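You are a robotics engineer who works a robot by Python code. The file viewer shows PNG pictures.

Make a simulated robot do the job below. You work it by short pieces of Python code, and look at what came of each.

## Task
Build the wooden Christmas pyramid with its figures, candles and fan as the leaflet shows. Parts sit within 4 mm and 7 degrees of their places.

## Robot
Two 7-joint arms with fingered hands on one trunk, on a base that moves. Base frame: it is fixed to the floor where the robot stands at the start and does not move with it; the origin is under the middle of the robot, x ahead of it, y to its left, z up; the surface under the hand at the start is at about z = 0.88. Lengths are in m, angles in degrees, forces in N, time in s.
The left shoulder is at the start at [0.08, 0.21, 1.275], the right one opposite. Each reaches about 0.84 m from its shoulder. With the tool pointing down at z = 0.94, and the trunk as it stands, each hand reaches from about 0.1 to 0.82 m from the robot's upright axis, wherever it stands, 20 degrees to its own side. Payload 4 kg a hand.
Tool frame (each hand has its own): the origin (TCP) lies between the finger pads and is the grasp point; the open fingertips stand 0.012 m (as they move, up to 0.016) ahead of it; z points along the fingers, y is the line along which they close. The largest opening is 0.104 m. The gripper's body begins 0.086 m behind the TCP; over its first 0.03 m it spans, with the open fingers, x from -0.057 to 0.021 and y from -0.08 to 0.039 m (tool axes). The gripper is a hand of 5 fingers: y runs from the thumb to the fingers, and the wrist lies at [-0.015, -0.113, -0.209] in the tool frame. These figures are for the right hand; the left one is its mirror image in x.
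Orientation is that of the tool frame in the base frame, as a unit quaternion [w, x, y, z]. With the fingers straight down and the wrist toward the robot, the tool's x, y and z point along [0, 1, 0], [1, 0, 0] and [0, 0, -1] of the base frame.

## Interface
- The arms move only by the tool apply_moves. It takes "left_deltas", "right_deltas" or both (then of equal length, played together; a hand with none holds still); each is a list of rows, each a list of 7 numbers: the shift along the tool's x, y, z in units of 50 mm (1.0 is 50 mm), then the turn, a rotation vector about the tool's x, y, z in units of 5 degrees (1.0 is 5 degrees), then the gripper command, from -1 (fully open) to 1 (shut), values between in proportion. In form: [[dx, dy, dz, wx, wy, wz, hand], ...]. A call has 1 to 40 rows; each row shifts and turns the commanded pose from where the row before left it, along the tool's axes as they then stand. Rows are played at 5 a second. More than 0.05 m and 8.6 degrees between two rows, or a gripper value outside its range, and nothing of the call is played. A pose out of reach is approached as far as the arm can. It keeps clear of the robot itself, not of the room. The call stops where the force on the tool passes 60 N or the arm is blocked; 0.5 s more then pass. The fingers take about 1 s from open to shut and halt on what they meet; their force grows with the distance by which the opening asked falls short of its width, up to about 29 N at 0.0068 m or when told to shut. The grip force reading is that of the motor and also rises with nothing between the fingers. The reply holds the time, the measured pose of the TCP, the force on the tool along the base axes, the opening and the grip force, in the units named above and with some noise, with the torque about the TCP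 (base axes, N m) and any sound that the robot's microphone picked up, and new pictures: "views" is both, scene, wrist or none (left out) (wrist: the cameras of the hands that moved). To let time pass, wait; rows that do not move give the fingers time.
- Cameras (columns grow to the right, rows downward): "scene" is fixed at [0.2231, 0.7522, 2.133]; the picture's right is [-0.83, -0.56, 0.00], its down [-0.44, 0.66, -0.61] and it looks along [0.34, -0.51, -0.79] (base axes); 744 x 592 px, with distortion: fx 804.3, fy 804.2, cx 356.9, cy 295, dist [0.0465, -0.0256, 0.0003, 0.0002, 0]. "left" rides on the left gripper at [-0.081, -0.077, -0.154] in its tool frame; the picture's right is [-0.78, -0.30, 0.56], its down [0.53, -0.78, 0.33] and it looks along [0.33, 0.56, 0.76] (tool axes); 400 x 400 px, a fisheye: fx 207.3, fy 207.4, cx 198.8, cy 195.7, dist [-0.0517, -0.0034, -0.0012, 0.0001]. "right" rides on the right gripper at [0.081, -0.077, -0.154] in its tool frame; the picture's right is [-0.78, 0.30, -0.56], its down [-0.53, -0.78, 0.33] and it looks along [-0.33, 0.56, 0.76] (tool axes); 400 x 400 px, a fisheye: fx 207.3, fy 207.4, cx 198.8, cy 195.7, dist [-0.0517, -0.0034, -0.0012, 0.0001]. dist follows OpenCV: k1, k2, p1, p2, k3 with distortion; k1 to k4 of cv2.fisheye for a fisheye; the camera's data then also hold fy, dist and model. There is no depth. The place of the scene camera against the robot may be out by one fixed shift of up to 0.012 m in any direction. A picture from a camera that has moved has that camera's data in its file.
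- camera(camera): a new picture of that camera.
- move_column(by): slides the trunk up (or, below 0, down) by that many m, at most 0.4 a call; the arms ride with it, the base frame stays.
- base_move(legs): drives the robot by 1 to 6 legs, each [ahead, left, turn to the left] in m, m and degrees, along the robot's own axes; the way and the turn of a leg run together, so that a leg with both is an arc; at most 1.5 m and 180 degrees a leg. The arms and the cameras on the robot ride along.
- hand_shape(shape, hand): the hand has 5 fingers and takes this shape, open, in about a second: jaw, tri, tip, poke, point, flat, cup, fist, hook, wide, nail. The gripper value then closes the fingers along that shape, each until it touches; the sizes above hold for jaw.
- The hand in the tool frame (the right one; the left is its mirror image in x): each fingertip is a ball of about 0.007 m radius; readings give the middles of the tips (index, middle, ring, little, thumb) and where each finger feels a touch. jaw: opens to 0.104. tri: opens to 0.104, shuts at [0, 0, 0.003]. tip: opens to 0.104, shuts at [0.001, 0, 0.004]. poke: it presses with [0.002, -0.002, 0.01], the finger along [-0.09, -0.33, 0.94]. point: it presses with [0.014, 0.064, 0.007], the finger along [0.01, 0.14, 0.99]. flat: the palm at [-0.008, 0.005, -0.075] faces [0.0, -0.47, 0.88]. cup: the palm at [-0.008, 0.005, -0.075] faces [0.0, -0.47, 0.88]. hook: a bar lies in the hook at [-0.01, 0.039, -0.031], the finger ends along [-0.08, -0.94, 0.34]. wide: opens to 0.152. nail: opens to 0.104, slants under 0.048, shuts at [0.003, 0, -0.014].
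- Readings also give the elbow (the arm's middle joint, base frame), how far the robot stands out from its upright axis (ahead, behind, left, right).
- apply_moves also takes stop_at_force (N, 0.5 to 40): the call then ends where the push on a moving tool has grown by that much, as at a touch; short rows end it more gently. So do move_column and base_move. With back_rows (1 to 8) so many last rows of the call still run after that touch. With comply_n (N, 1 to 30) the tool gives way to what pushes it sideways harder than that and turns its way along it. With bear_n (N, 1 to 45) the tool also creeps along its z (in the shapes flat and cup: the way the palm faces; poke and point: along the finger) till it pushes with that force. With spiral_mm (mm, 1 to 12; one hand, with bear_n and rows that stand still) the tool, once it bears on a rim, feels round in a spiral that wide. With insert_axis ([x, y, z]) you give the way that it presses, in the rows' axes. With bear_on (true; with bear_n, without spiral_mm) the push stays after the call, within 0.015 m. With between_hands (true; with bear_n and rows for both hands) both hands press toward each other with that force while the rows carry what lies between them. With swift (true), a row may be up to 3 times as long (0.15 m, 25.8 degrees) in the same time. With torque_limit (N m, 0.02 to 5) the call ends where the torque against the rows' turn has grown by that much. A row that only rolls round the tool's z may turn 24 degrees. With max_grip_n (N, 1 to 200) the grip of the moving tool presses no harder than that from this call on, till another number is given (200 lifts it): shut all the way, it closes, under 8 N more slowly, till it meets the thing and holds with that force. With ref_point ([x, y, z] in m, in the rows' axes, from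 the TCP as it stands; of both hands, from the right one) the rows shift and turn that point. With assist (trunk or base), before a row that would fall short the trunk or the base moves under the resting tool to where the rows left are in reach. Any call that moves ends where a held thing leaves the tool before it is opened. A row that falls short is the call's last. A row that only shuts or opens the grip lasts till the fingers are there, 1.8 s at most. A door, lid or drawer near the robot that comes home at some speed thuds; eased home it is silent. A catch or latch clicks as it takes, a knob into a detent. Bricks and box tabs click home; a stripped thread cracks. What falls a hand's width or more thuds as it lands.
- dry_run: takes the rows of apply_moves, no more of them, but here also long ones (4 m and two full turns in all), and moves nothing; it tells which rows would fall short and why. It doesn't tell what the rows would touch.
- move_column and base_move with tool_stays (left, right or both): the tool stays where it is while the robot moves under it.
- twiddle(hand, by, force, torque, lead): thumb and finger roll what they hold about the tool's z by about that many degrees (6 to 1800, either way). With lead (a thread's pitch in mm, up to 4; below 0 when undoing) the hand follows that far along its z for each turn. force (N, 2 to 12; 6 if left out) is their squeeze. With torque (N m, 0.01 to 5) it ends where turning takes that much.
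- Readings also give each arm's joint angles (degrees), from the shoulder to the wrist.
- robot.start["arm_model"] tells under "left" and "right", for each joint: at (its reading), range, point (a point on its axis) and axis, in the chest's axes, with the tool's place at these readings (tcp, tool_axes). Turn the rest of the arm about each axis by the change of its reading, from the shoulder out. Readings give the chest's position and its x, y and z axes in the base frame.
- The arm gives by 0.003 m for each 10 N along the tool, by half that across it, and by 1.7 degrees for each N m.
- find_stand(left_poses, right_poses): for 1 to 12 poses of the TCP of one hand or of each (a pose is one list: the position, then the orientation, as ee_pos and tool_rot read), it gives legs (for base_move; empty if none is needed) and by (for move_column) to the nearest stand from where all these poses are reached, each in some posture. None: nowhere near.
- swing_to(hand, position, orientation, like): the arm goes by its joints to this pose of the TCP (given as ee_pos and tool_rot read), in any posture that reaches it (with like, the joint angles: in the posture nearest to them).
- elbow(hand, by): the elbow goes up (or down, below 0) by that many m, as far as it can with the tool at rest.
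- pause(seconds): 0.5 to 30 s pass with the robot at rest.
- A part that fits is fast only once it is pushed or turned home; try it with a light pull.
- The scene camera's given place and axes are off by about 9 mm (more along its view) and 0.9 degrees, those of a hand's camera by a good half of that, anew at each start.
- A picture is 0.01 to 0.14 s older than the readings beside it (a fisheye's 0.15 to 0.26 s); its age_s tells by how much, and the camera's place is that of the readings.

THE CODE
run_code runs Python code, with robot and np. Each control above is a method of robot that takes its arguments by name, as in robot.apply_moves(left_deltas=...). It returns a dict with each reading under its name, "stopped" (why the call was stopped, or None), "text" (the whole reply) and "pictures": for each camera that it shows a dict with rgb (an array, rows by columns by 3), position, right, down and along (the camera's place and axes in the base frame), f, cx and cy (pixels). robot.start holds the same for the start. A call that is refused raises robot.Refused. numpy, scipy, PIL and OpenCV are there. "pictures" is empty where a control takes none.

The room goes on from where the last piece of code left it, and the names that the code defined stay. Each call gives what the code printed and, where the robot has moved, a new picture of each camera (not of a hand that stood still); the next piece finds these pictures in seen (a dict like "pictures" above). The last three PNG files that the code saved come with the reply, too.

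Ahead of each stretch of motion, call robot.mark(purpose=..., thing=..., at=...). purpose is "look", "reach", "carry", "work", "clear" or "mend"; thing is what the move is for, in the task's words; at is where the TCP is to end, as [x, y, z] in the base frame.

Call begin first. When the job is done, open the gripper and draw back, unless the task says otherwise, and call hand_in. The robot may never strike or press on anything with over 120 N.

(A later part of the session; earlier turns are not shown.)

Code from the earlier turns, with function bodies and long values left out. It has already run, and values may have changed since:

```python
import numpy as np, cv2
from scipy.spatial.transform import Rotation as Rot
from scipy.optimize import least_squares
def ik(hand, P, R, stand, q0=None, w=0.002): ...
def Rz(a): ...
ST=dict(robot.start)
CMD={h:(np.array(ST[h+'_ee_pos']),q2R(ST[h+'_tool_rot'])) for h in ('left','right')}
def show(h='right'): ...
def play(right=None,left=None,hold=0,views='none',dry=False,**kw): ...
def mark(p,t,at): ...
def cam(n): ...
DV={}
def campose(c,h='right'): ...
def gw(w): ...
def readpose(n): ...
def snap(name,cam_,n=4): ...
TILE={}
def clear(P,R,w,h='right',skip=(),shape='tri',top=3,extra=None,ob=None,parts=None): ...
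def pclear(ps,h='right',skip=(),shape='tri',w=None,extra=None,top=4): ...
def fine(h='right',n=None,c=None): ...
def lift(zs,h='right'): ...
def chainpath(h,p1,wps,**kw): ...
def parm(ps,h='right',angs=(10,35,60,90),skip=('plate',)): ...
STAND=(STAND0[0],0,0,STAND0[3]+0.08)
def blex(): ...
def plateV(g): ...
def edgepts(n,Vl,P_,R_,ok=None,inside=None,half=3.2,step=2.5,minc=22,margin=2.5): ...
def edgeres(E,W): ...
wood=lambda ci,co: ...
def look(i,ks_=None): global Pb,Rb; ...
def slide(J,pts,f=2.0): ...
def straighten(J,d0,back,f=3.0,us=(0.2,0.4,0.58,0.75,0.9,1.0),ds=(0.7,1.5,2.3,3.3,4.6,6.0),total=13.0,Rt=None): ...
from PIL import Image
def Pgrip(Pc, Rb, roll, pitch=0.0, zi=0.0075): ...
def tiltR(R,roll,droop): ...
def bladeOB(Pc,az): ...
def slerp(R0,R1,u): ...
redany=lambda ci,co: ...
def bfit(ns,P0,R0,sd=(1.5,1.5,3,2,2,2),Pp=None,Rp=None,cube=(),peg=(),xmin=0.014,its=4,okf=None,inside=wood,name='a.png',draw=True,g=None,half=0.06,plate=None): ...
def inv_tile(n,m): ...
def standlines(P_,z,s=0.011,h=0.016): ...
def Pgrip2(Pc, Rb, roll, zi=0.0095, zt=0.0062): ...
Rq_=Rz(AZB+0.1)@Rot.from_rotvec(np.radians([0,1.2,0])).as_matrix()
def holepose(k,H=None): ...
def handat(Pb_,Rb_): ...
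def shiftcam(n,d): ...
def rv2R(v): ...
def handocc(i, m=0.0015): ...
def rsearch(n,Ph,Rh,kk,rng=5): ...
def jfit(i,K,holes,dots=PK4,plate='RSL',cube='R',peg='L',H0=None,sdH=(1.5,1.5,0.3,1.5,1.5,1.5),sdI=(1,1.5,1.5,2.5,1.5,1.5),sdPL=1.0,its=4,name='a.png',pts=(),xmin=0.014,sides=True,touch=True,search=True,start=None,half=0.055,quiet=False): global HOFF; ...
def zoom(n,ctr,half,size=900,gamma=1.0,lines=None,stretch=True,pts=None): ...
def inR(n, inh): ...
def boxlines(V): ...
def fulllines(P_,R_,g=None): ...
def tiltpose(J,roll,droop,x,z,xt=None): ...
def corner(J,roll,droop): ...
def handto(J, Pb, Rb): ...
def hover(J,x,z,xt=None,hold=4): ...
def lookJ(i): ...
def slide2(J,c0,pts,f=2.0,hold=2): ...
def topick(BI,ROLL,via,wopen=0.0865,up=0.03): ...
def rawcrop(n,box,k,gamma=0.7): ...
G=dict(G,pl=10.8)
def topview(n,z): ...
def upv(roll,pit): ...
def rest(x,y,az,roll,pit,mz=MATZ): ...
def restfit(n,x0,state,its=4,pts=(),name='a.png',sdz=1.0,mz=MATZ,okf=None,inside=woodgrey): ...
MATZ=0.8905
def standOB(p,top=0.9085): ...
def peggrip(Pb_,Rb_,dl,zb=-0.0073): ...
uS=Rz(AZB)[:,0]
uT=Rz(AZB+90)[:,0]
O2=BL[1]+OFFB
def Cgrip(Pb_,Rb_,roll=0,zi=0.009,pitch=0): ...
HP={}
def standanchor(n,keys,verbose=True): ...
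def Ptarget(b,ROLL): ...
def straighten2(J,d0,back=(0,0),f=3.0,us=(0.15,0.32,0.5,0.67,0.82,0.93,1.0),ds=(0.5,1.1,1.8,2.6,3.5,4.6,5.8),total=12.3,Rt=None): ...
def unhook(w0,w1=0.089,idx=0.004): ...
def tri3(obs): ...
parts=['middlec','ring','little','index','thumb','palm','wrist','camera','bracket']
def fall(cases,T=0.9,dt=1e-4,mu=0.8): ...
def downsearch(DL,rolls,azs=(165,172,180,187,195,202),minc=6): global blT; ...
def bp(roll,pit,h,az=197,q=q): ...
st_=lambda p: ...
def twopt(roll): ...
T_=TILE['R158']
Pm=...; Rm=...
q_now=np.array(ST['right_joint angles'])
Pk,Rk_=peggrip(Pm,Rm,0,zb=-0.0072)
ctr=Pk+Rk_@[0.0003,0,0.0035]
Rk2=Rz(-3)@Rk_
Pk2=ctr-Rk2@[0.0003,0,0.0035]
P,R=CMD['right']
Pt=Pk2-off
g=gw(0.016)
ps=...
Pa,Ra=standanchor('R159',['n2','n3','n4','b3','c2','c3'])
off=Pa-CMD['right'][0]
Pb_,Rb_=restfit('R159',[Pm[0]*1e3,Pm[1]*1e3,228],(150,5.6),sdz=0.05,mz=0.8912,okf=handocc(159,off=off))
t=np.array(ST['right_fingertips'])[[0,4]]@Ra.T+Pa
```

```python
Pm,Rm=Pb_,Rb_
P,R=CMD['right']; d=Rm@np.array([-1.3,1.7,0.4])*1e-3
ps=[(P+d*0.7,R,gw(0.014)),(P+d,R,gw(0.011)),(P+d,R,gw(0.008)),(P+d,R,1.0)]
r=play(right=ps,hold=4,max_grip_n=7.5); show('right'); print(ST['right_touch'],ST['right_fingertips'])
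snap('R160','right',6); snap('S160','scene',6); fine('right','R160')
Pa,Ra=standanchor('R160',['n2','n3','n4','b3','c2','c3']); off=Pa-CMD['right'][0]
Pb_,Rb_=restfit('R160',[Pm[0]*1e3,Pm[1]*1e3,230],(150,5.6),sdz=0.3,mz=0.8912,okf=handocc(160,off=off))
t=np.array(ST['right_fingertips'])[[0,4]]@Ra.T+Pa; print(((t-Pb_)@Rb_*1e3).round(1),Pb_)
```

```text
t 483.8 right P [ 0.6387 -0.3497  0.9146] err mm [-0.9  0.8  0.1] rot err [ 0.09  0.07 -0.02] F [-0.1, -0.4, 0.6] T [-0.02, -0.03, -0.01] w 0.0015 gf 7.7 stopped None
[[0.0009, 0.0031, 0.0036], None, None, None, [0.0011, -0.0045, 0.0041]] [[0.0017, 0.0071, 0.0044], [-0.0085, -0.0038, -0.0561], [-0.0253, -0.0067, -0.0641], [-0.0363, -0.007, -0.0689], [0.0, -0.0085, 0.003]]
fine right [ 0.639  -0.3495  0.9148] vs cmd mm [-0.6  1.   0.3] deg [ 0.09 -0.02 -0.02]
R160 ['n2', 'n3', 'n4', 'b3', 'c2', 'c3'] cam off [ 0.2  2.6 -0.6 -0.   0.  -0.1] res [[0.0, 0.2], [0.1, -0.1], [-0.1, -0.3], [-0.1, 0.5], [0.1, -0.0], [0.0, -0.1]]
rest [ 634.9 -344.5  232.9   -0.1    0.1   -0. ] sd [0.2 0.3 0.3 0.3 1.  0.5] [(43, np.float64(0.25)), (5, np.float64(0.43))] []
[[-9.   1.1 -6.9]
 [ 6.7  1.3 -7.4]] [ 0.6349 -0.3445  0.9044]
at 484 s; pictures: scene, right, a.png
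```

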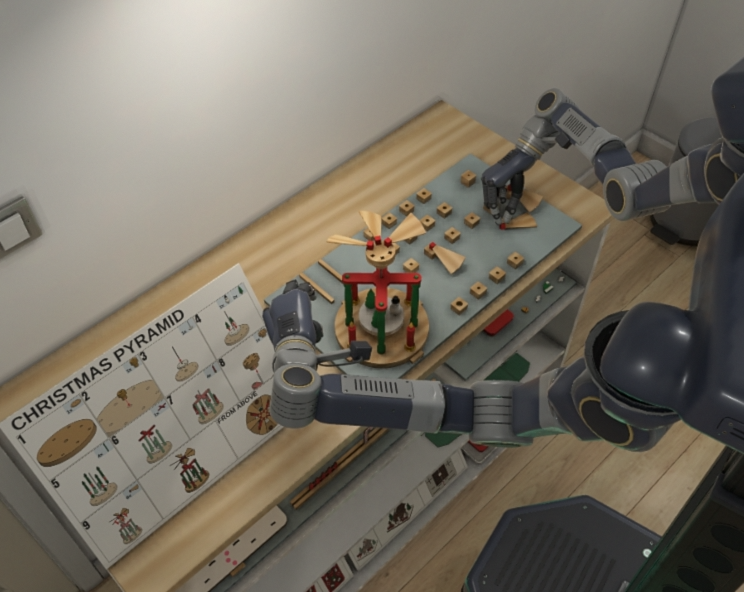

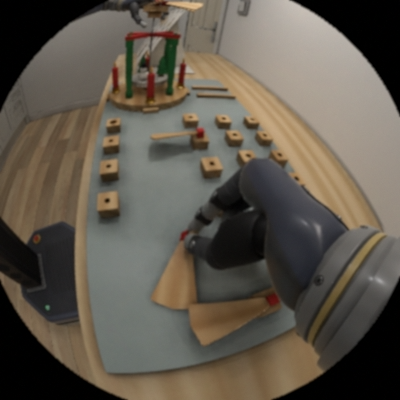

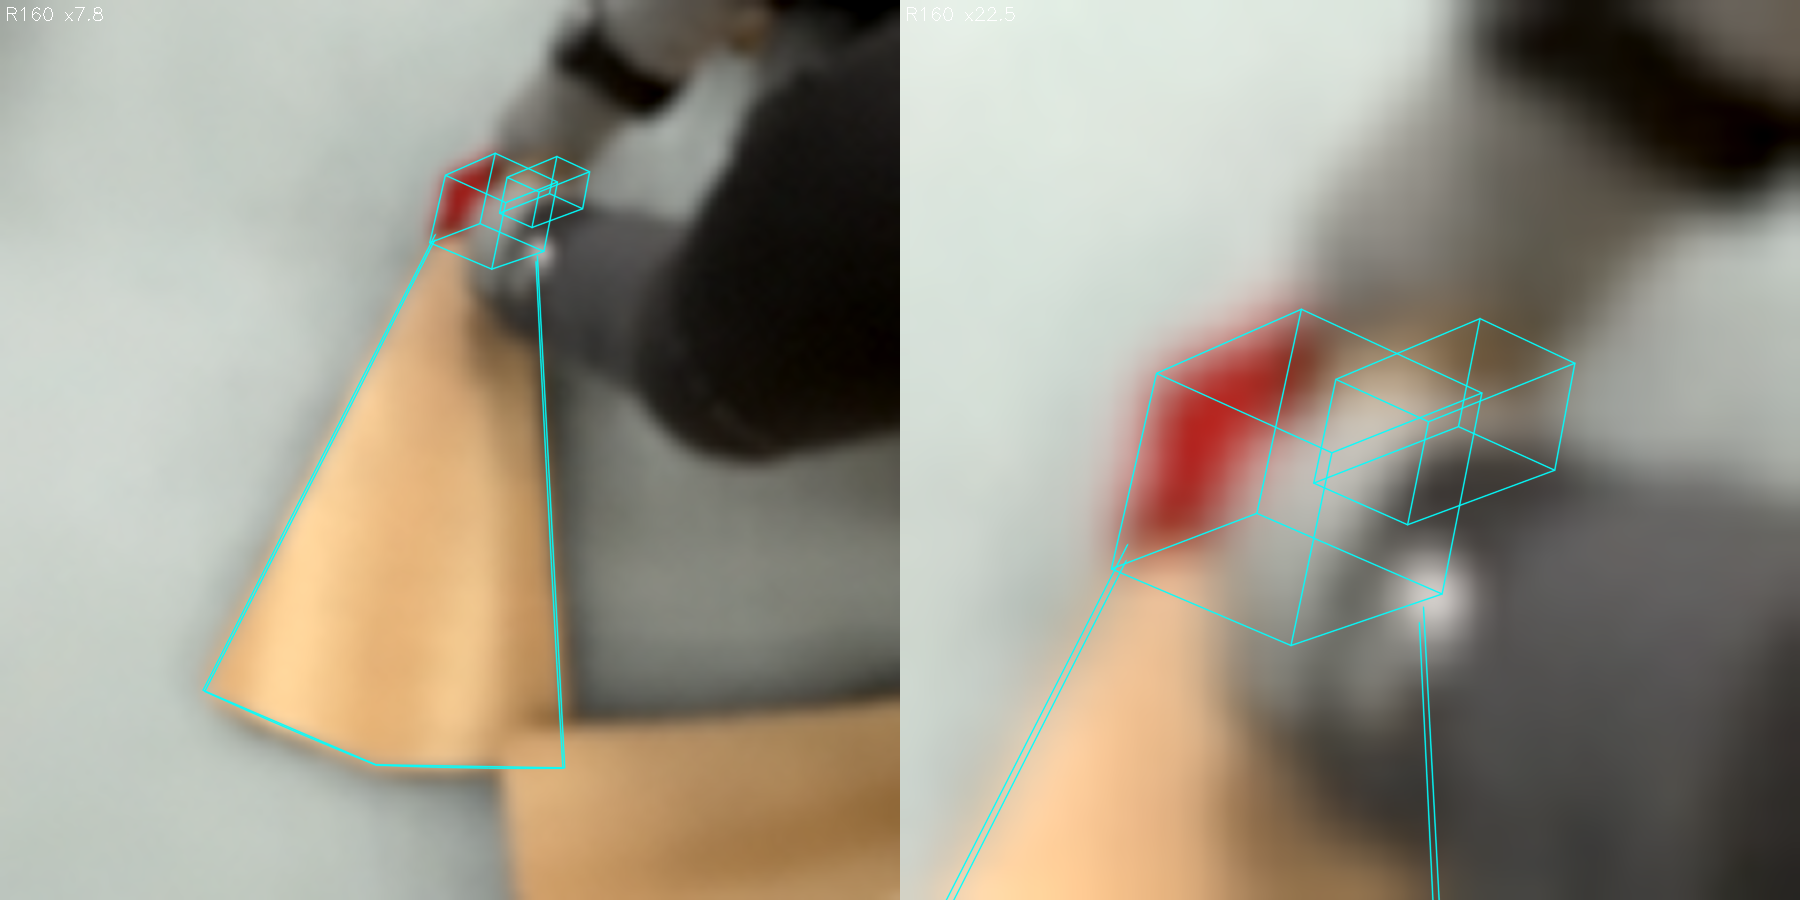

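```python
Pb_=Pb_+Rb_@[-0.0011,0,0]; blT=(Ra.T@(Pb_-Pa),Ra.T@Rb_); print(blT)
q=O2+uS*0.057+uT*0.155
def bp(roll,pit,h,az,q):
    p,r_=rest(q[0],q[1],az,roll,pit,MATZ+h*1e-3); P_,R_=handat(p,r_); return P_-off,R_
for roll in (-121,-118,-115):
  for az in (184,190,196):
    Pe,Re=bp(roll,-10,0,az,q); zi=(Pe+off+Re@[0.002,0.008,0.0035])[2]-0.007-MATZ
    print(roll,az,round(zi*1e3,1),clear(Pe+off-[0,0,zi],Re,0.016,shape='tip',top=3),clear(Pe+off-[0,0,zi],Re,0.016,shape='tip',top=1,parts=['index']))
Pe,Re=bp(-118,-10,3,190,q)
P0_,R0_=bp(-210,5,3,222,Pb_+[0.001,0.002,0]); P1,R1=bp(-203,2,8,210,Pb_+[0.001,0.005,0]); P2,R2=bp(-165,-4,18,199,Pb_*0.3+q*0.7+[0,0.006,0]); P3,R3=bp(-125,-9,12,191,q)
ps=lift([0.0015])
ps=chainpath('right',ps,[(P0_,R0_,1.0),(P1,R1,1.0),(P2,R2,1.0),(P3,R3,1.0),(Pe,Re,1.0)],v=0.012,w=6.5,blend=0.006,ease=True)
print(len(ps),pclear(ps,'right',shape='tip',w=0.008,top=5),pclear(ps[1:],'right',shape='tip',w=0.008,extra=blex(),top=4,skip=('table',)))
Vb6=plateV(G)@Rq_.T+HP['b6']+[0.0015,0.0015,0]; print(Vb6[:5])
for p_,r_,g_ in ps[:9]: 
    v=(plateV(G)@blT[1].T+blT[0])@r_.T+p_+off; print(v[[1,3]].round(3).tolist())
print(parm(ps,'right')); print(play(right=ps,dry=True))
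```

```text
(array([-0.0002, -0.001 ,  0.0109]), array([[-0.1157,  0.9929,  0.0276],
       [-0.9917, -0.1139, -0.0601],
       [-0.0565, -0.0343,  0.9978]]))
-121 184 6.4 [(-5.3, 'table', 'camera'), (11.7, 'blade4', 'index'), (12.3, 'near', 'thumb')] [(-5.3, 'table', 'camera')]
-121 190 6.4 [(-0.4, 'table', 'camera'), (11.5, 'near', 'thumb'), (17.0, 'blade4', 'index')] [(-0.4, 'table', 'camera')]
-121 196 6.4 [(0.9, 'table', 'index'), (11.7, 'near', 'thumb'), (21.8, 'blade4', 'index')] [(2.0, 'table', 'thumb')]
-118 184 5.8 [(-14.4, 'table', 'camera'), (9.7, 'near', 'thumb'), (12.5, 'blade4', 'index')] [(-14.4, 'table', 'camera')]
-118 190 5.8 [(-5.5, 'table', 'camera'), (8.5, 'near', 'thumb'), (17.7, 'blade4', 'index')] [(-5.5, 'table', 'camera')]
-118 196 5.8 [(1.0, 'table', 'index'), (8.6, 'near', 'thumb'), (22.4, 'blade4', 'index')] [(2.0, 'table', 'thumb')]
-115 184 5.1 [(-22.1, 'table', 'camera'), (7.2, 'near', 'thumb'), (13.2, 'blade4', 'index')] [(-22.1, 'table', 'camera')]
-115 190 5.1 [(-6.9, 'table', 'camera'), (5.5, 'near', 'thumb'), (18.3, 'blade4', 'index')] [(-6.9, 'table', 'camera')]
-115 196 5.1 [(1.1, 'table', 'index'), (5.4, 'near', 'thumb'), (22.8, 'blade4', 'index')] [(2.1, 'table', 'thumb')]
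21 [(0.6, 'table', 'camera', 20), (15.7, 'blade5', 'little', 0), (17.9, 'near', 'thumb', 20), (19.5, 'blade4', 'index', 20), (20.1, 'blade6', 'thumb', 0)] [(3.0, 'blade6', 'held', 0), (15.7, 'blade5', 'little', 0), (17.9, 'near', 'thumb', 19), (19.5, 'blade4', 'index', 19)]
[[ 0.6611 -0.4321  0.9115]
 [ 0.6017 -0.4053  0.9027]
 [ 0.5934 -0.4224  0.9133]
 [ 0.5929 -0.4413  0.9241]
 [ 0.6584 -0.4433  0.9181]]
[[0.609, -0.409, 0.893], [0.575, -0.383, 0.893]]
[[0.607, -0.408, 0.893], [0.574, -0.381, 0.893]]
[[0.602, -0.404, 0.894], [0.571, -0.375, 0.894]]
[[0.596, -0.4, 0.896], [0.569, -0.367, 0.895]]
[[0.591, -0.395, 0.901], [0.567, -0.36, 0.898]]
[[0.586, -0.39, 0.905], [0.565, -0.353, 0.9]]
[[0.584, -0.389, 0.911], [0.564, -0.352, 0.901]]
[[0.582, -0.387, 0.916], [0.563, -0.351, 0.902]]
[[0.58, -0.386, 0.921], [0.562, -0.351, 0.904]]
(101, 'table', 35, 20)
every row is in reach
right fingertips at the last pose, as now bent (base frame): [[0.634, -0.34, 0.906], [0.616, -0.293, 0.943], [0.615, -0.293, 0.961], [0.615, -0.293, 0.973], [0.618, -0.342, 0.909]]
at 484 s; pictures: scene
```

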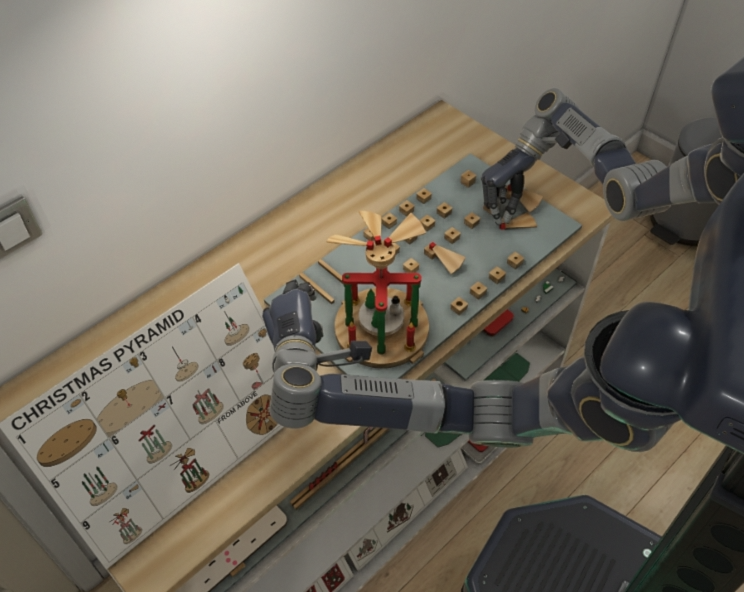

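```python
o=[]
for roll in (-124,-121,-118):
 for pit in (-12,-14,-16):
  for az in (188,192,196,200):
   for s_ in (57,65):
    for t_ in (150,165):
      q=O2+uS*s_*1e-3+uT*t_*1e-3; Pe,Re=bp(roll,pit,0,az,q); zi=(Pe+off+Re@[0.002,0.008,0.0035])[2]-0.007-MATZ; Pz=Pe+off-[0,0,zi]
      a=clear(Pz,Re,0.016,shape='tip',top=1,parts=['index','thumb']); b=clear(Pz,Re,0.016,shape='tip',top=1,skip=('table',)); c_=clear(Pz,Re,0.016,shape='tip',top=1)
      hb=clear(Pz,Re,0.008,shape='tip',top=1,extra=blex(),skip=('table',),parts=parts)
      o.append((min(a[0][0],b[0][0]),roll,pit,az,s_,t_,round(zi*1e3,1),a[0],b[0],c_[0],hb[0]))
o.sort(key=lambda a:-a[0])
for k in o[:14]: print(k)
print([k for k in o if k[1]==-118][:3]); print([k for k in o if k[1]==-121 and k[2]>=-14][:3])
```

```text
(22.9, -124, -16, 200, 57, 165, np.float64(5.4), (24.2, 'table', 'middlec'), (22.9, 'near', 'thumb'), (0.2, 'table', 'index'), (31.2, 'blade6', 'held'))
(21.8, -124, -14, 200, 57, 165, np.float64(5.7), (23.6, 'table', 'camera'), (21.8, 'near', 'thumb'), (0.4, 'table', 'index'), (31.2, 'blade6', 'held'))
(21.4, -124, -16, 200, 65, 165, np.float64(5.4), (24.0, 'near', 'palm'), (21.4, 'near', 'thumb'), (0.2, 'table', 'index'), (35.9, 'blade6', 'held'))
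(20.8, -124, -12, 200, 57, 165, np.float64(5.9), (22.2, 'table', 'camera'), (20.8, 'near', 'thumb'), (0.6, 'table', 'index'), (31.2, 'blade6', 'held'))
(20.5, -124, -14, 200, 65, 165, np.float64(5.7), (23.4, 'near', 'palm'), (20.5, 'near', 'thumb'), (0.4, 'table', 'index'), (36.0, 'blade6', 'held'))
(20.2, -124, -16, 196, 65, 165, np.float64(5.4), (24.2, 'table', 'middlec'), (20.2, 'near', 'thumb'), (0.2, 'table', 'index'), (38.0, 'blade6', 'held'))
(19.7, -124, -12, 200, 65, 165, np.float64(5.9), (22.8, 'near', 'palm'), (19.7, 'near', 'thumb'), (0.6, 'table', 'index'), (36.0, 'blade6', 'held'))
(19.7, -124, -16, 196, 57, 165, np.float64(5.4), (19.7, 'table', 'camera'), (19.8, 'blade4', 'index'), (0.2, 'table', 'index'), (33.0, 'blade5', 'held'))
(19.4, -121, -16, 200, 57, 165, np.float64(4.7), (20.7, 'table', 'camera'), (19.4, 'near', 'thumb'), (0.3, 'table', 'index'), (31.8, 'blade6', 'held'))
(19.2, -124, -14, 196, 65, 165, np.float64(5.7), (23.2, 'table', 'camera'), (19.2, 'near', 'thumb'), (0.4, 'table', 'index'), (38.0, 'blade6', 'held'))
(19.0, -124, -16, 192, 65, 165, np.float64(5.4), (19.0, 'table', 'camera'), (19.4, 'near', 'thumb'), (0.2, 'table', 'index'), (38.0, 'blade6', 'held'))
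(18.4, -121, -14, 200, 57, 165, np.float64(4.9), (19.5, 'table', 'camera'), (18.4, 'near', 'thumb'), (0.5, 'table', 'index'), (31.8, 'blade6', 'held'))
(18.3, -121, -16, 200, 65, 165, np.float64(4.7), (19.5, 'near', 'palm'), (18.3, 'near', 'thumb'), (0.3, 'table', 'index'), (36.5, 'blade6', 'held'))
(18.1, -124, -12, 196, 65, 165, np.float64(5.9), (21.9, 'table', 'camera'), (18.1, 'near', 'thumb'), (0.6, 'table', 'index'), (38.1, 'blade6', 'held'))
[(16.0, -118, -16, 200, 57, 165, np.float64(3.9), (17.6, 'near', 'palm'), (16.0, 'near', 'thumb'), (0.3, 'table', 'index'), (31.9, 'blade5', 'held')), (14.9, -118, -14, 200, 57, 165, np.float64(4.1), (16.8, 'near', 'palm'), (14.9, 'near', 'thumb'), (0.5, 'table', 'index'), (31.8, 'blade5', 'held')), (14.9, -118, -16, 200, 65, 165, np.float64(3.9), (14.9, 'near', 'palm'), (14.9, 'near', 'palm'), (0.3, 'table', 'index'), (37.1, 'blade6', 'held'))]
[(18.4, -121, -14, 200, 57, 165, np.float64(4.9), (19.5, 'table', 'camera'), (18.4, 'near', 'thumb'), (0.5, 'table', 'index'), (31.8, 'blade6', 'held')), (17.3, -121, -12, 200, 57, 165, np.float64(5.2), (18.4, 'table', 'camera'), (17.3, 'near', 'thumb'), (0.7, 'table', 'index'), (31.8, 'blade6', 'held')), (17.3, -121, -14, 200, 65, 165, np.float64(4.9), (18.9, 'near', 'palm'), (17.3, 'near', 'thumb'), (0.5, 'table', 'index'), (36.6, 'blade6', 'held'))]
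at 484 s; pictures: none, as the robot has not moved
```

```python
q=O2+uS*0.063+uT*0.160
Pe,Re=bp(-119,-14,3,194,q); zi=(Pe+off+Re@[0.002,0.008,0.0035])[2]-0.007-MATZ
print(zi,clear(Pe+off-[0,0,zi],Re,0.016,shape='tip',top=4),clear(Pe+off-[0,0,zi],Re,0.016,shape='tip',top=2,parts=['index','thumb']))
P0_,R0_=bp(-210,5,3,221,Pb_+[0.001,0.003,0]); P1,R1=bp(-204,2,7,209,Pb_+[0.001,0.007,0]); P2,R2=bp(-165,-6,18,200,Pb_*0.3+q*0.7+[0,0.008,0]); P3,R3=bp(-125,-13,12,195,q)
ps=lift([0.0015])
ps=chainpath('right',ps,[(P0_,R0_,1.0),(P1,R1,1.0),(P2,R2,1.0),(P3,R3,1.0),(Pe,Re,1.0)],v=0.012,w=6.5,blend=0.006,ease=True)
print(len(ps),pclear(ps,'right',shape='tip',w=0.008,top=4),pclear(ps[3:],'right',shape='tip',w=0.008,extra=blex(),top=3,skip=('table',)))
tx=play(right=ps,dry=True); print(tx[:60])
if 'every row' in tx:
    mark('mend','fallen blade: turn it over',Pe)
    r=play(right=ps,hold=3); show('right'); print(ST['right_touch'])
    snap('R161','right',6); fine('right','R161')
    Pa,Ra=standanchor('R161',['n3','n4']); 
    Pb3=Pa+Ra@blT[0]; Rb3=Ra@blT[1]; print(Pb3,np.degrees(Rot.from_matrix(Rb3).as_euler('ZYX')))
    Image.fromarray(np.hstack([zoom('R161',Pb3+Rb3@[0.03,0,0],0.07,gamma=0.6,lines=fulllines(Pb3,Rb3)),zoom('R161',Pb3,0.03,gamma=0.5)])).save('a.png')
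```

```text
0.007392202017037497 [(0.5, 'table', 'index'), (12.1, 'near', 'thumb'), (26.0, 'blade4', 'index'), (38.4, 'blade2', 'palm')] [(11.5, 'table', 'camera'), (22.2, 'near', 'palm')]
21 [(9.0, 'table', 'index', 20), (15.7, 'blade5', 'little', 0), (20.1, 'blade6', 'thumb', 0), (20.2, 'near', 'thumb', 20)] [(5.3, 'blade6', 'held', 0), (16.1, 'blade5', 'little', 0), (20.2, 'near', 'thumb', 17)]
every row is in reach
right fingertips at the last pose, as 
t 489.4 right P [ 0.6193 -0.3418  0.9092] err mm [-0.1 -0.4 -0.6] rot err [-0.27 -0.35  0.18] F [0.2, 0.6, -0.4] T [0.03, -0.02, -0.01] w 0.0005 gf 8.1 stopped None
[[0.0008, 0.0031, 0.0042], None, None, None, [0.0008, -0.0032, 0.0039]]
fine right [ 0.6191 -0.3428  0.9093] vs cmd mm [-0.3 -1.4 -0.6] deg [-0.27 -0.28  0.14]
R161 ['n3', 'n4'] cam off [11.  -5.  -3.1  2.9 -0.  -0. ] res [[0.3, 0.1], [-0.6, -0.2]]
[ 0.631  -0.3567  0.8934] [-165.2819  -13.0479 -121.5294]
at 489 s; pictures: scene, right, a.png
```

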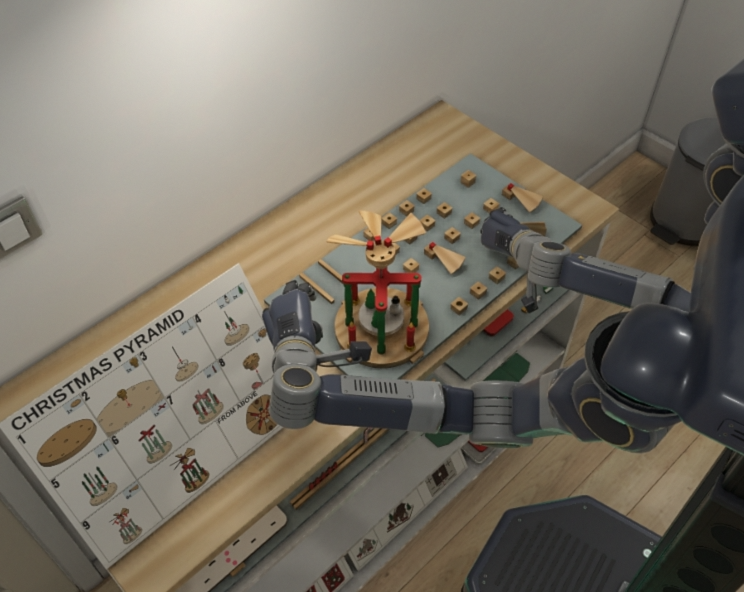

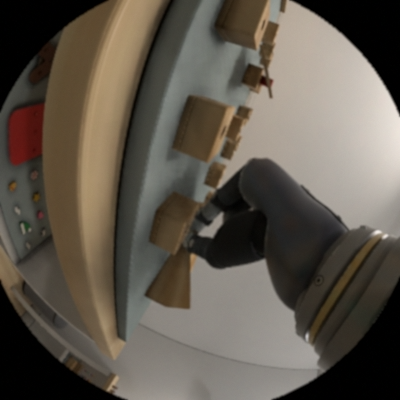

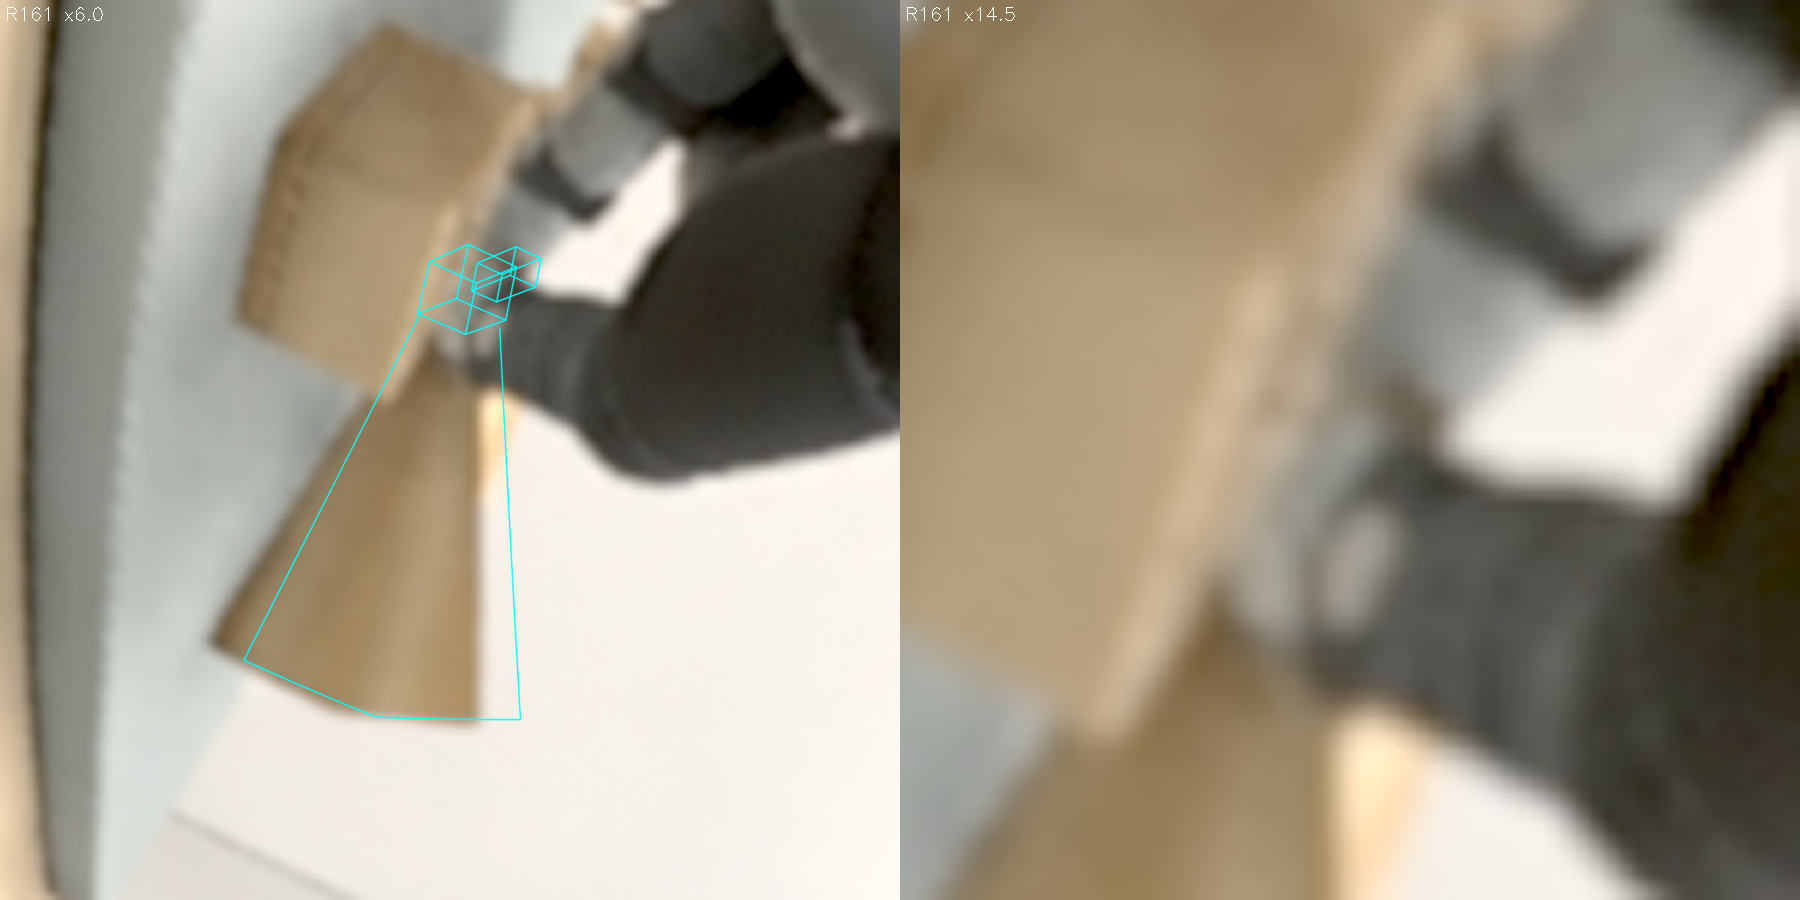

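```python
DV.pop('R161',None); snap('R162','right',8)
P,R=readpose('R162'); 
def pinchfit(n,bl0,inside=wood,sd=(0.5,0.8,0.8,15,6,6),its=5,x0=None):
    Pr,Rr=campose(cam(n),'right'); Pr,Rr=readpose(n)
    Pb0,Rb0=Pr+Rr@bl0[0],Rr@bl0[1]; piv=np.array([0,0,-0.0072])
    def po(x):
        R_=Rb0@Rot.from_rotvec(np.radians(x[3:])).as_matrix(); return Pb0+Rb0@(piv+x[:3]*1e-3)-R_@piv,R_
    x=np.zeros(6) if x0 is None else np.array(x0,float); V=plateV(G)
    for it in range(its):
        P_,R_=po(x); e=edgepts(n,V,P_,R_,ok=lambda q,w,c:q[0]>0.028,inside=inside,half=4.0)
        s=least_squares(lambda x:np.r_[edgeres(e,V@po(x)[1].T+po(x)[0])/0.4,x/np.array(sd)],x,loss='soft_l1'); x=s.x
    P_,R_=po(x); print(n,x.round(1),'sd',np.sqrt(np.diag(np.linalg.inv(s.jac.T@s.jac))).round(1),len(e),np.std(edgeres(e,V@R_.T+P_)).round(2),P_,np.degrees(Rot.from_matrix(R_).as_euler('ZYX')).round(1))
    return P_,R_
ims=[]
for x0 in ([0,0,0,-10,0,2],[0,2,0,0,0,2]):
    P_,R_=pinchfit('R162',blT,x0=x0); ims.append(zoom('R162',P_+R_@[0.03,0,0],0.055,gamma=0.6,lines=fulllines(P_,R_)))
Image.fromarray(np.hstack(ims)).save('a.png')
```

```text
R162 [ 1.   0.2  0.8 -6.1  1.4  5.2] sd [0.2 0.7 1.1 4.7 1.2 0.8] 48 0.16 [ 0.6187 -0.3532  0.9037] [-169.9  -10.1 -123.9]
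R162 [ 1.   0.2  0.8 -6.1  1.4  5.2] sd [0.2 0.7 1.1 4.7 1.2 0.8] 48 0.16 [ 0.6187 -0.3532  0.9037] [-169.9  -10.1 -123.9]
at 489 s; pictures: a.png
```

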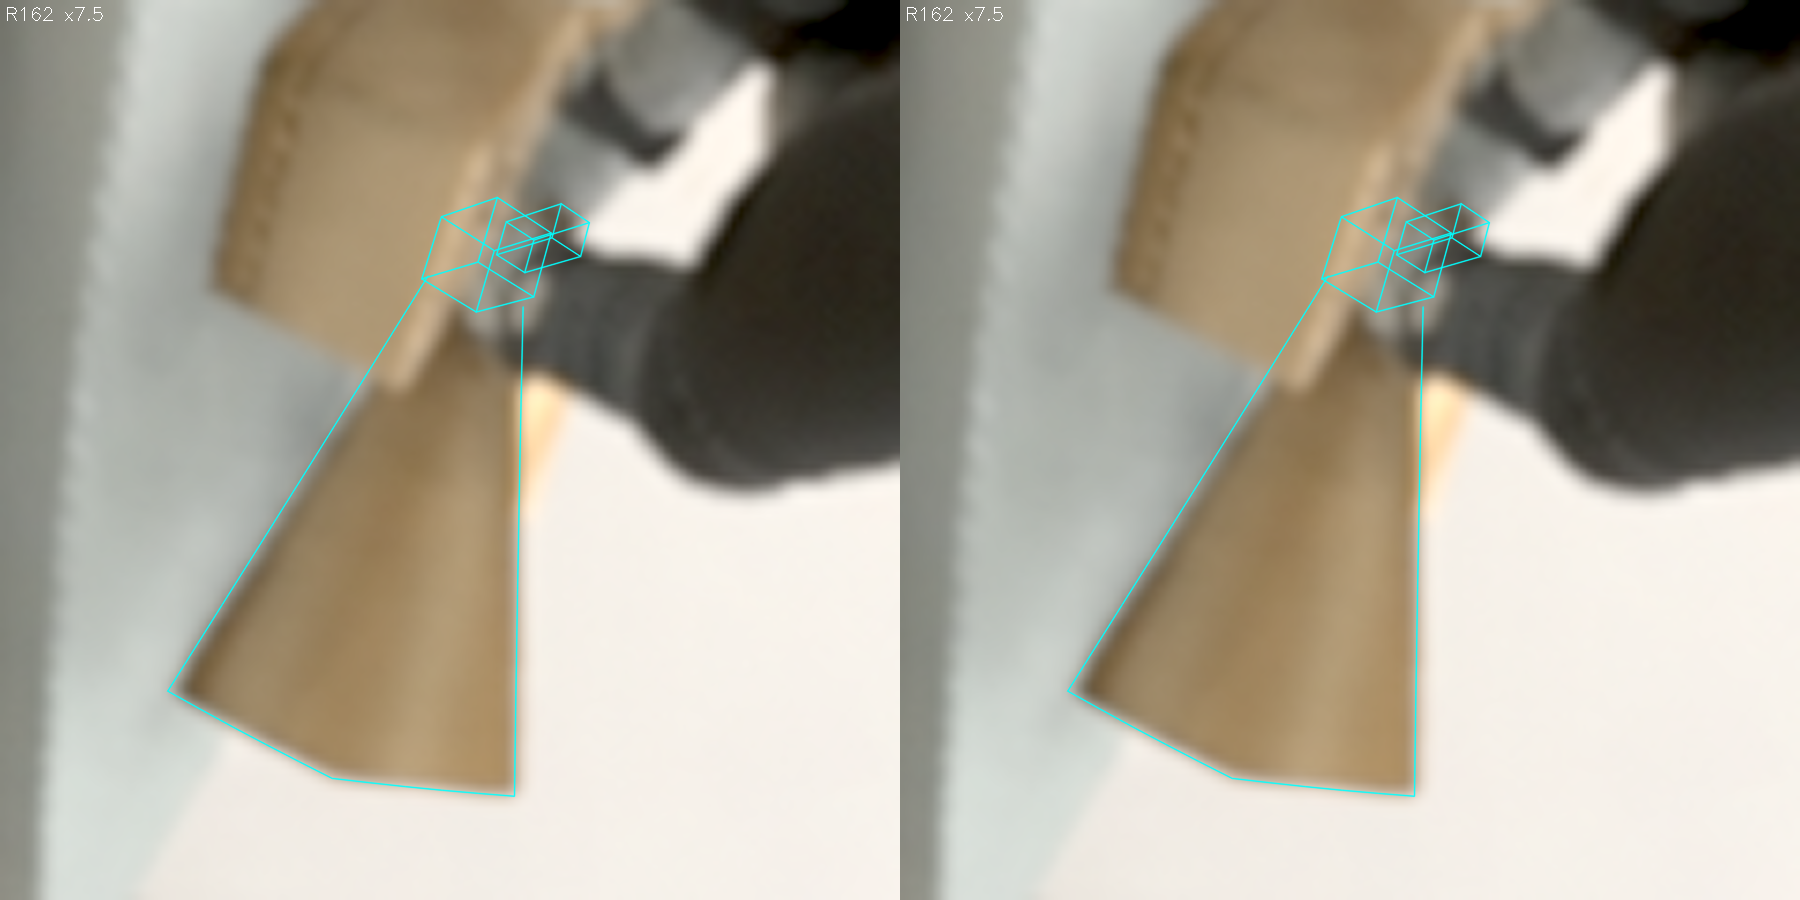

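```python
P,R=CMD['right']; uh=Rz(191)@[0,-1,0]; print(uh)
ps=[(P+uh*a*1e-3-[0,0,b*1e-3],R,1.0) for a,b in ((0.5,1.2),(2,2.6),(3.8,4),(5.4,5.3),(6.6,6.5),(7.4,7.6),(7.8,8.6),(8,9.5))]
print(pclear([(p+off,r_,g_) for p,r_,g_ in ps],'right',shape='tip',w=0.008,top=4), clear(ps[-1][0]+off,R,0.016,shape='tip',top=2,parts=['index','thumb']))
r=play(right=ps,stop_at_force=2.0,hold=2); show('right'); print(ST['right_touch'])
snap('R163','right',8); fine('right','R163')
P_,R_=pinchfit('R163',blT,x0=[1,0,0.8,5,1,3]); Image.fromarray(np.hstack([zoom('R163',P_+R_@[0.03,0,0],0.055,gamma=0.6,lines=fulllines(P_,R_)),zoom('R163',P_+R_@[0.03,0,0],0.055,gamma=0.6)])).save('a.png')
```

```text
[-0.1908  0.9816  0.    ]
[(-1.6, 'table', 'index', 7), (6.4, 'near', 'thumb', 7), (27.3, 'blade4', 'index', 0), (33.6, 'blade2', 'palm', 7)] [(12.8, 'table', 'camera'), (16.7, 'near', 'palm')]
t 491.4 right P [ 0.6183 -0.3356  0.9018] err mm [0. 0. 0.] rot err [0. 0. 0.] F [-0.4, -0.5, 0.7] T [0.01, 0.01, 0.01] w 0.0005 gf 7.3 stopped stopped in row 7 (right hand): the force on the tool changed by as much as was asked; the commanded pose now lies on the row's line, as far along as the tool got
[[0.001, 0.0026, 0.0041], None, None, None, [-0.0002, -0.0031, 0.0041]]
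fine right [ 0.6184 -0.3357  0.9027] vs cmd mm [ 0.1 -0.1  0.9] deg [-0.    0.02 -0.02]
R163 [ 0.9  0.3  2.2 17.6  1.8  2.8] sd [0.2 0.8 1.1 2.  1.3 0.8] 47 0.18 [ 0.619  -0.3482  0.899 ] [-168.6  -11.7 -100.5]
at 491 s; pictures: scene, right, a.png
```

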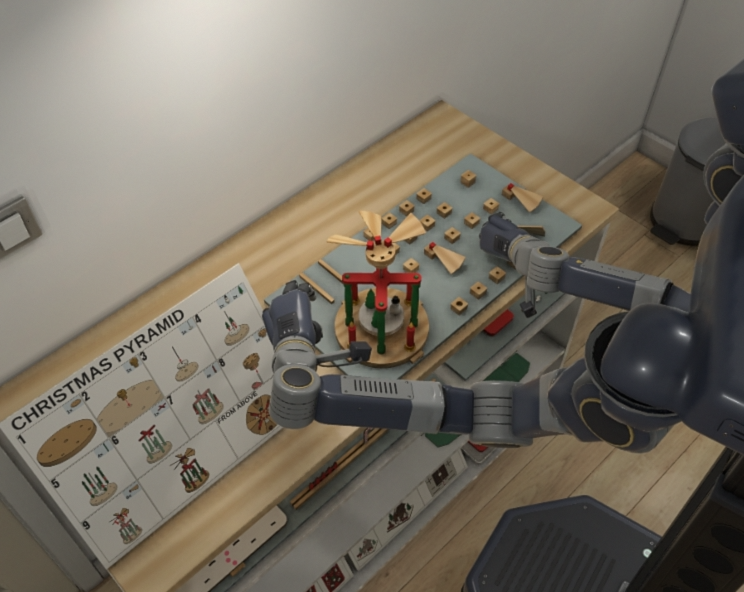

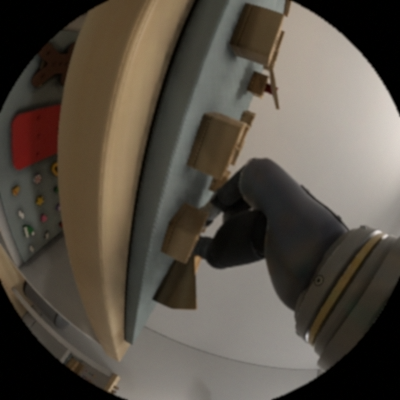

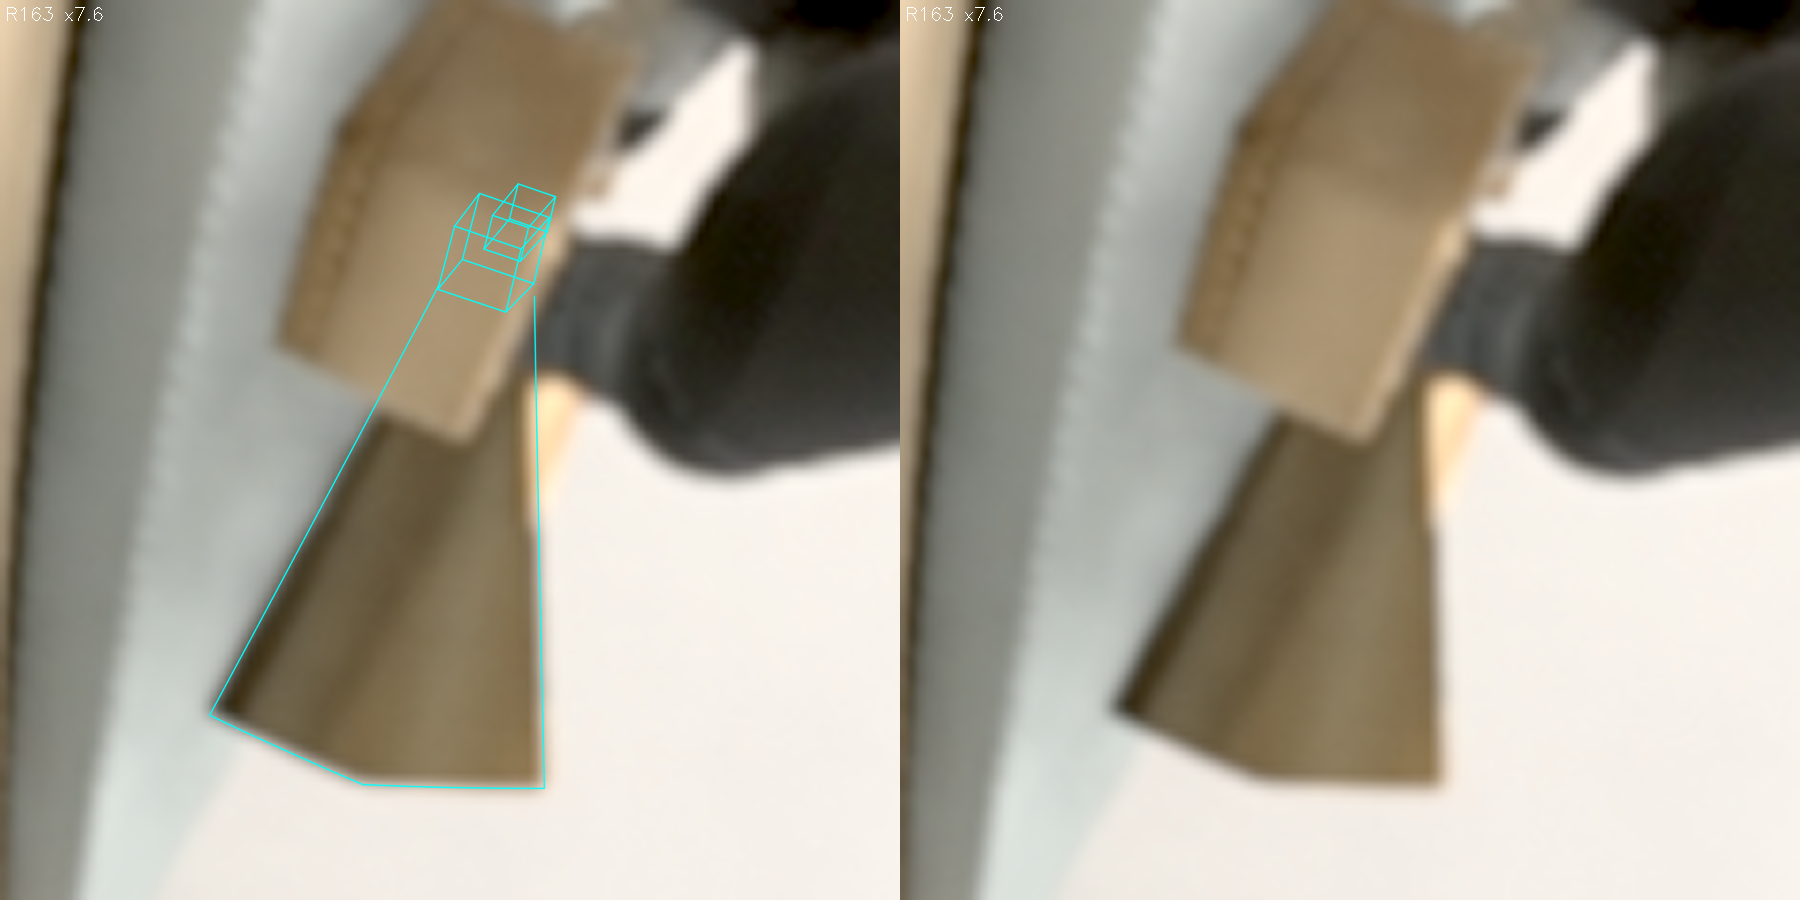

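```python
P,R=CMD['right']; g=gw(0.017)
pe,re=rest(0.6165,-0.333,188,-31,11.7,0.8912); Pg,Rg=Cgrip(pe,re,roll=-10,pitch=-15)
ps=[(P+[0,0,0.0003],R,gw(0.008)),(P+[0,0,0.001],R,gw(0.012)),(P+[0,0,0.002]+uh*0.001,R,g)]+[(P+uh*a*1e-3+[b*0.2e-3,0,b*1e-3],R,g) for a,b in ((3,3.5),(7,7),(12,13))]
Pw=np.array([0.635,-0.325,0.97]); Rw=slerp(R,Rg,0.4)
ps=chainpath('right',ps,[(P+uh*0.02+[0.008,0,0.03],slerp(R,Rg,0.06),gw(0.022)),(Pw,Rw,gw(0.024))],v=0.025,w=7.5,ease=False)
print(len(ps),pclear([(p+off,r_,g_) for p,r_,g_ in ps],'right',shape='tip',top=4),parm(ps,'right'))
tx=play(right=ps,dry=True); print(tx[:60])
mark('mend','fallen blade: let it settle right side up',Pw)
r=play(right=ps,hold=3); show('right')
snap('R164','right',6); snap('S164','scene',6); fine('right','R164')
Image.fromarray(np.hstack([zoom('R164',pe+re@[0.03,0,0],0.08,gamma=0.7,lines=fulllines(pe,re)),zoom('S164',pe,0.12,gamma=0.8)])).save('a.png')
```

```text
12 [(1.6, 'table', 'index', 0), (9.7, 'near', 'thumb', 0), (27.4, 'blade2', 'palm', 5), (28.9, 'blade4', 'index', 2)] (107, 'table', 35, 0)
every row is in reach
right fingertips at the last pose, as 
t 495.1 right P [ 0.6339 -0.3258  0.9694] err mm [-1.1 -0.8 -0.6] rot err [ 0.4   0.15 -0.07] F [-1.0, -0.4, 0.0] T [0.0, -0.03, -0.01] w 0.0229 gf 0.0 stopped None
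fine right [ 0.6348 -0.3261  0.9692] vs cmd mm [-0.2 -1.1 -0.8] deg [ 0.33  0.18 -0.05]
at 495 s; pictures: scene, right, a.png
```

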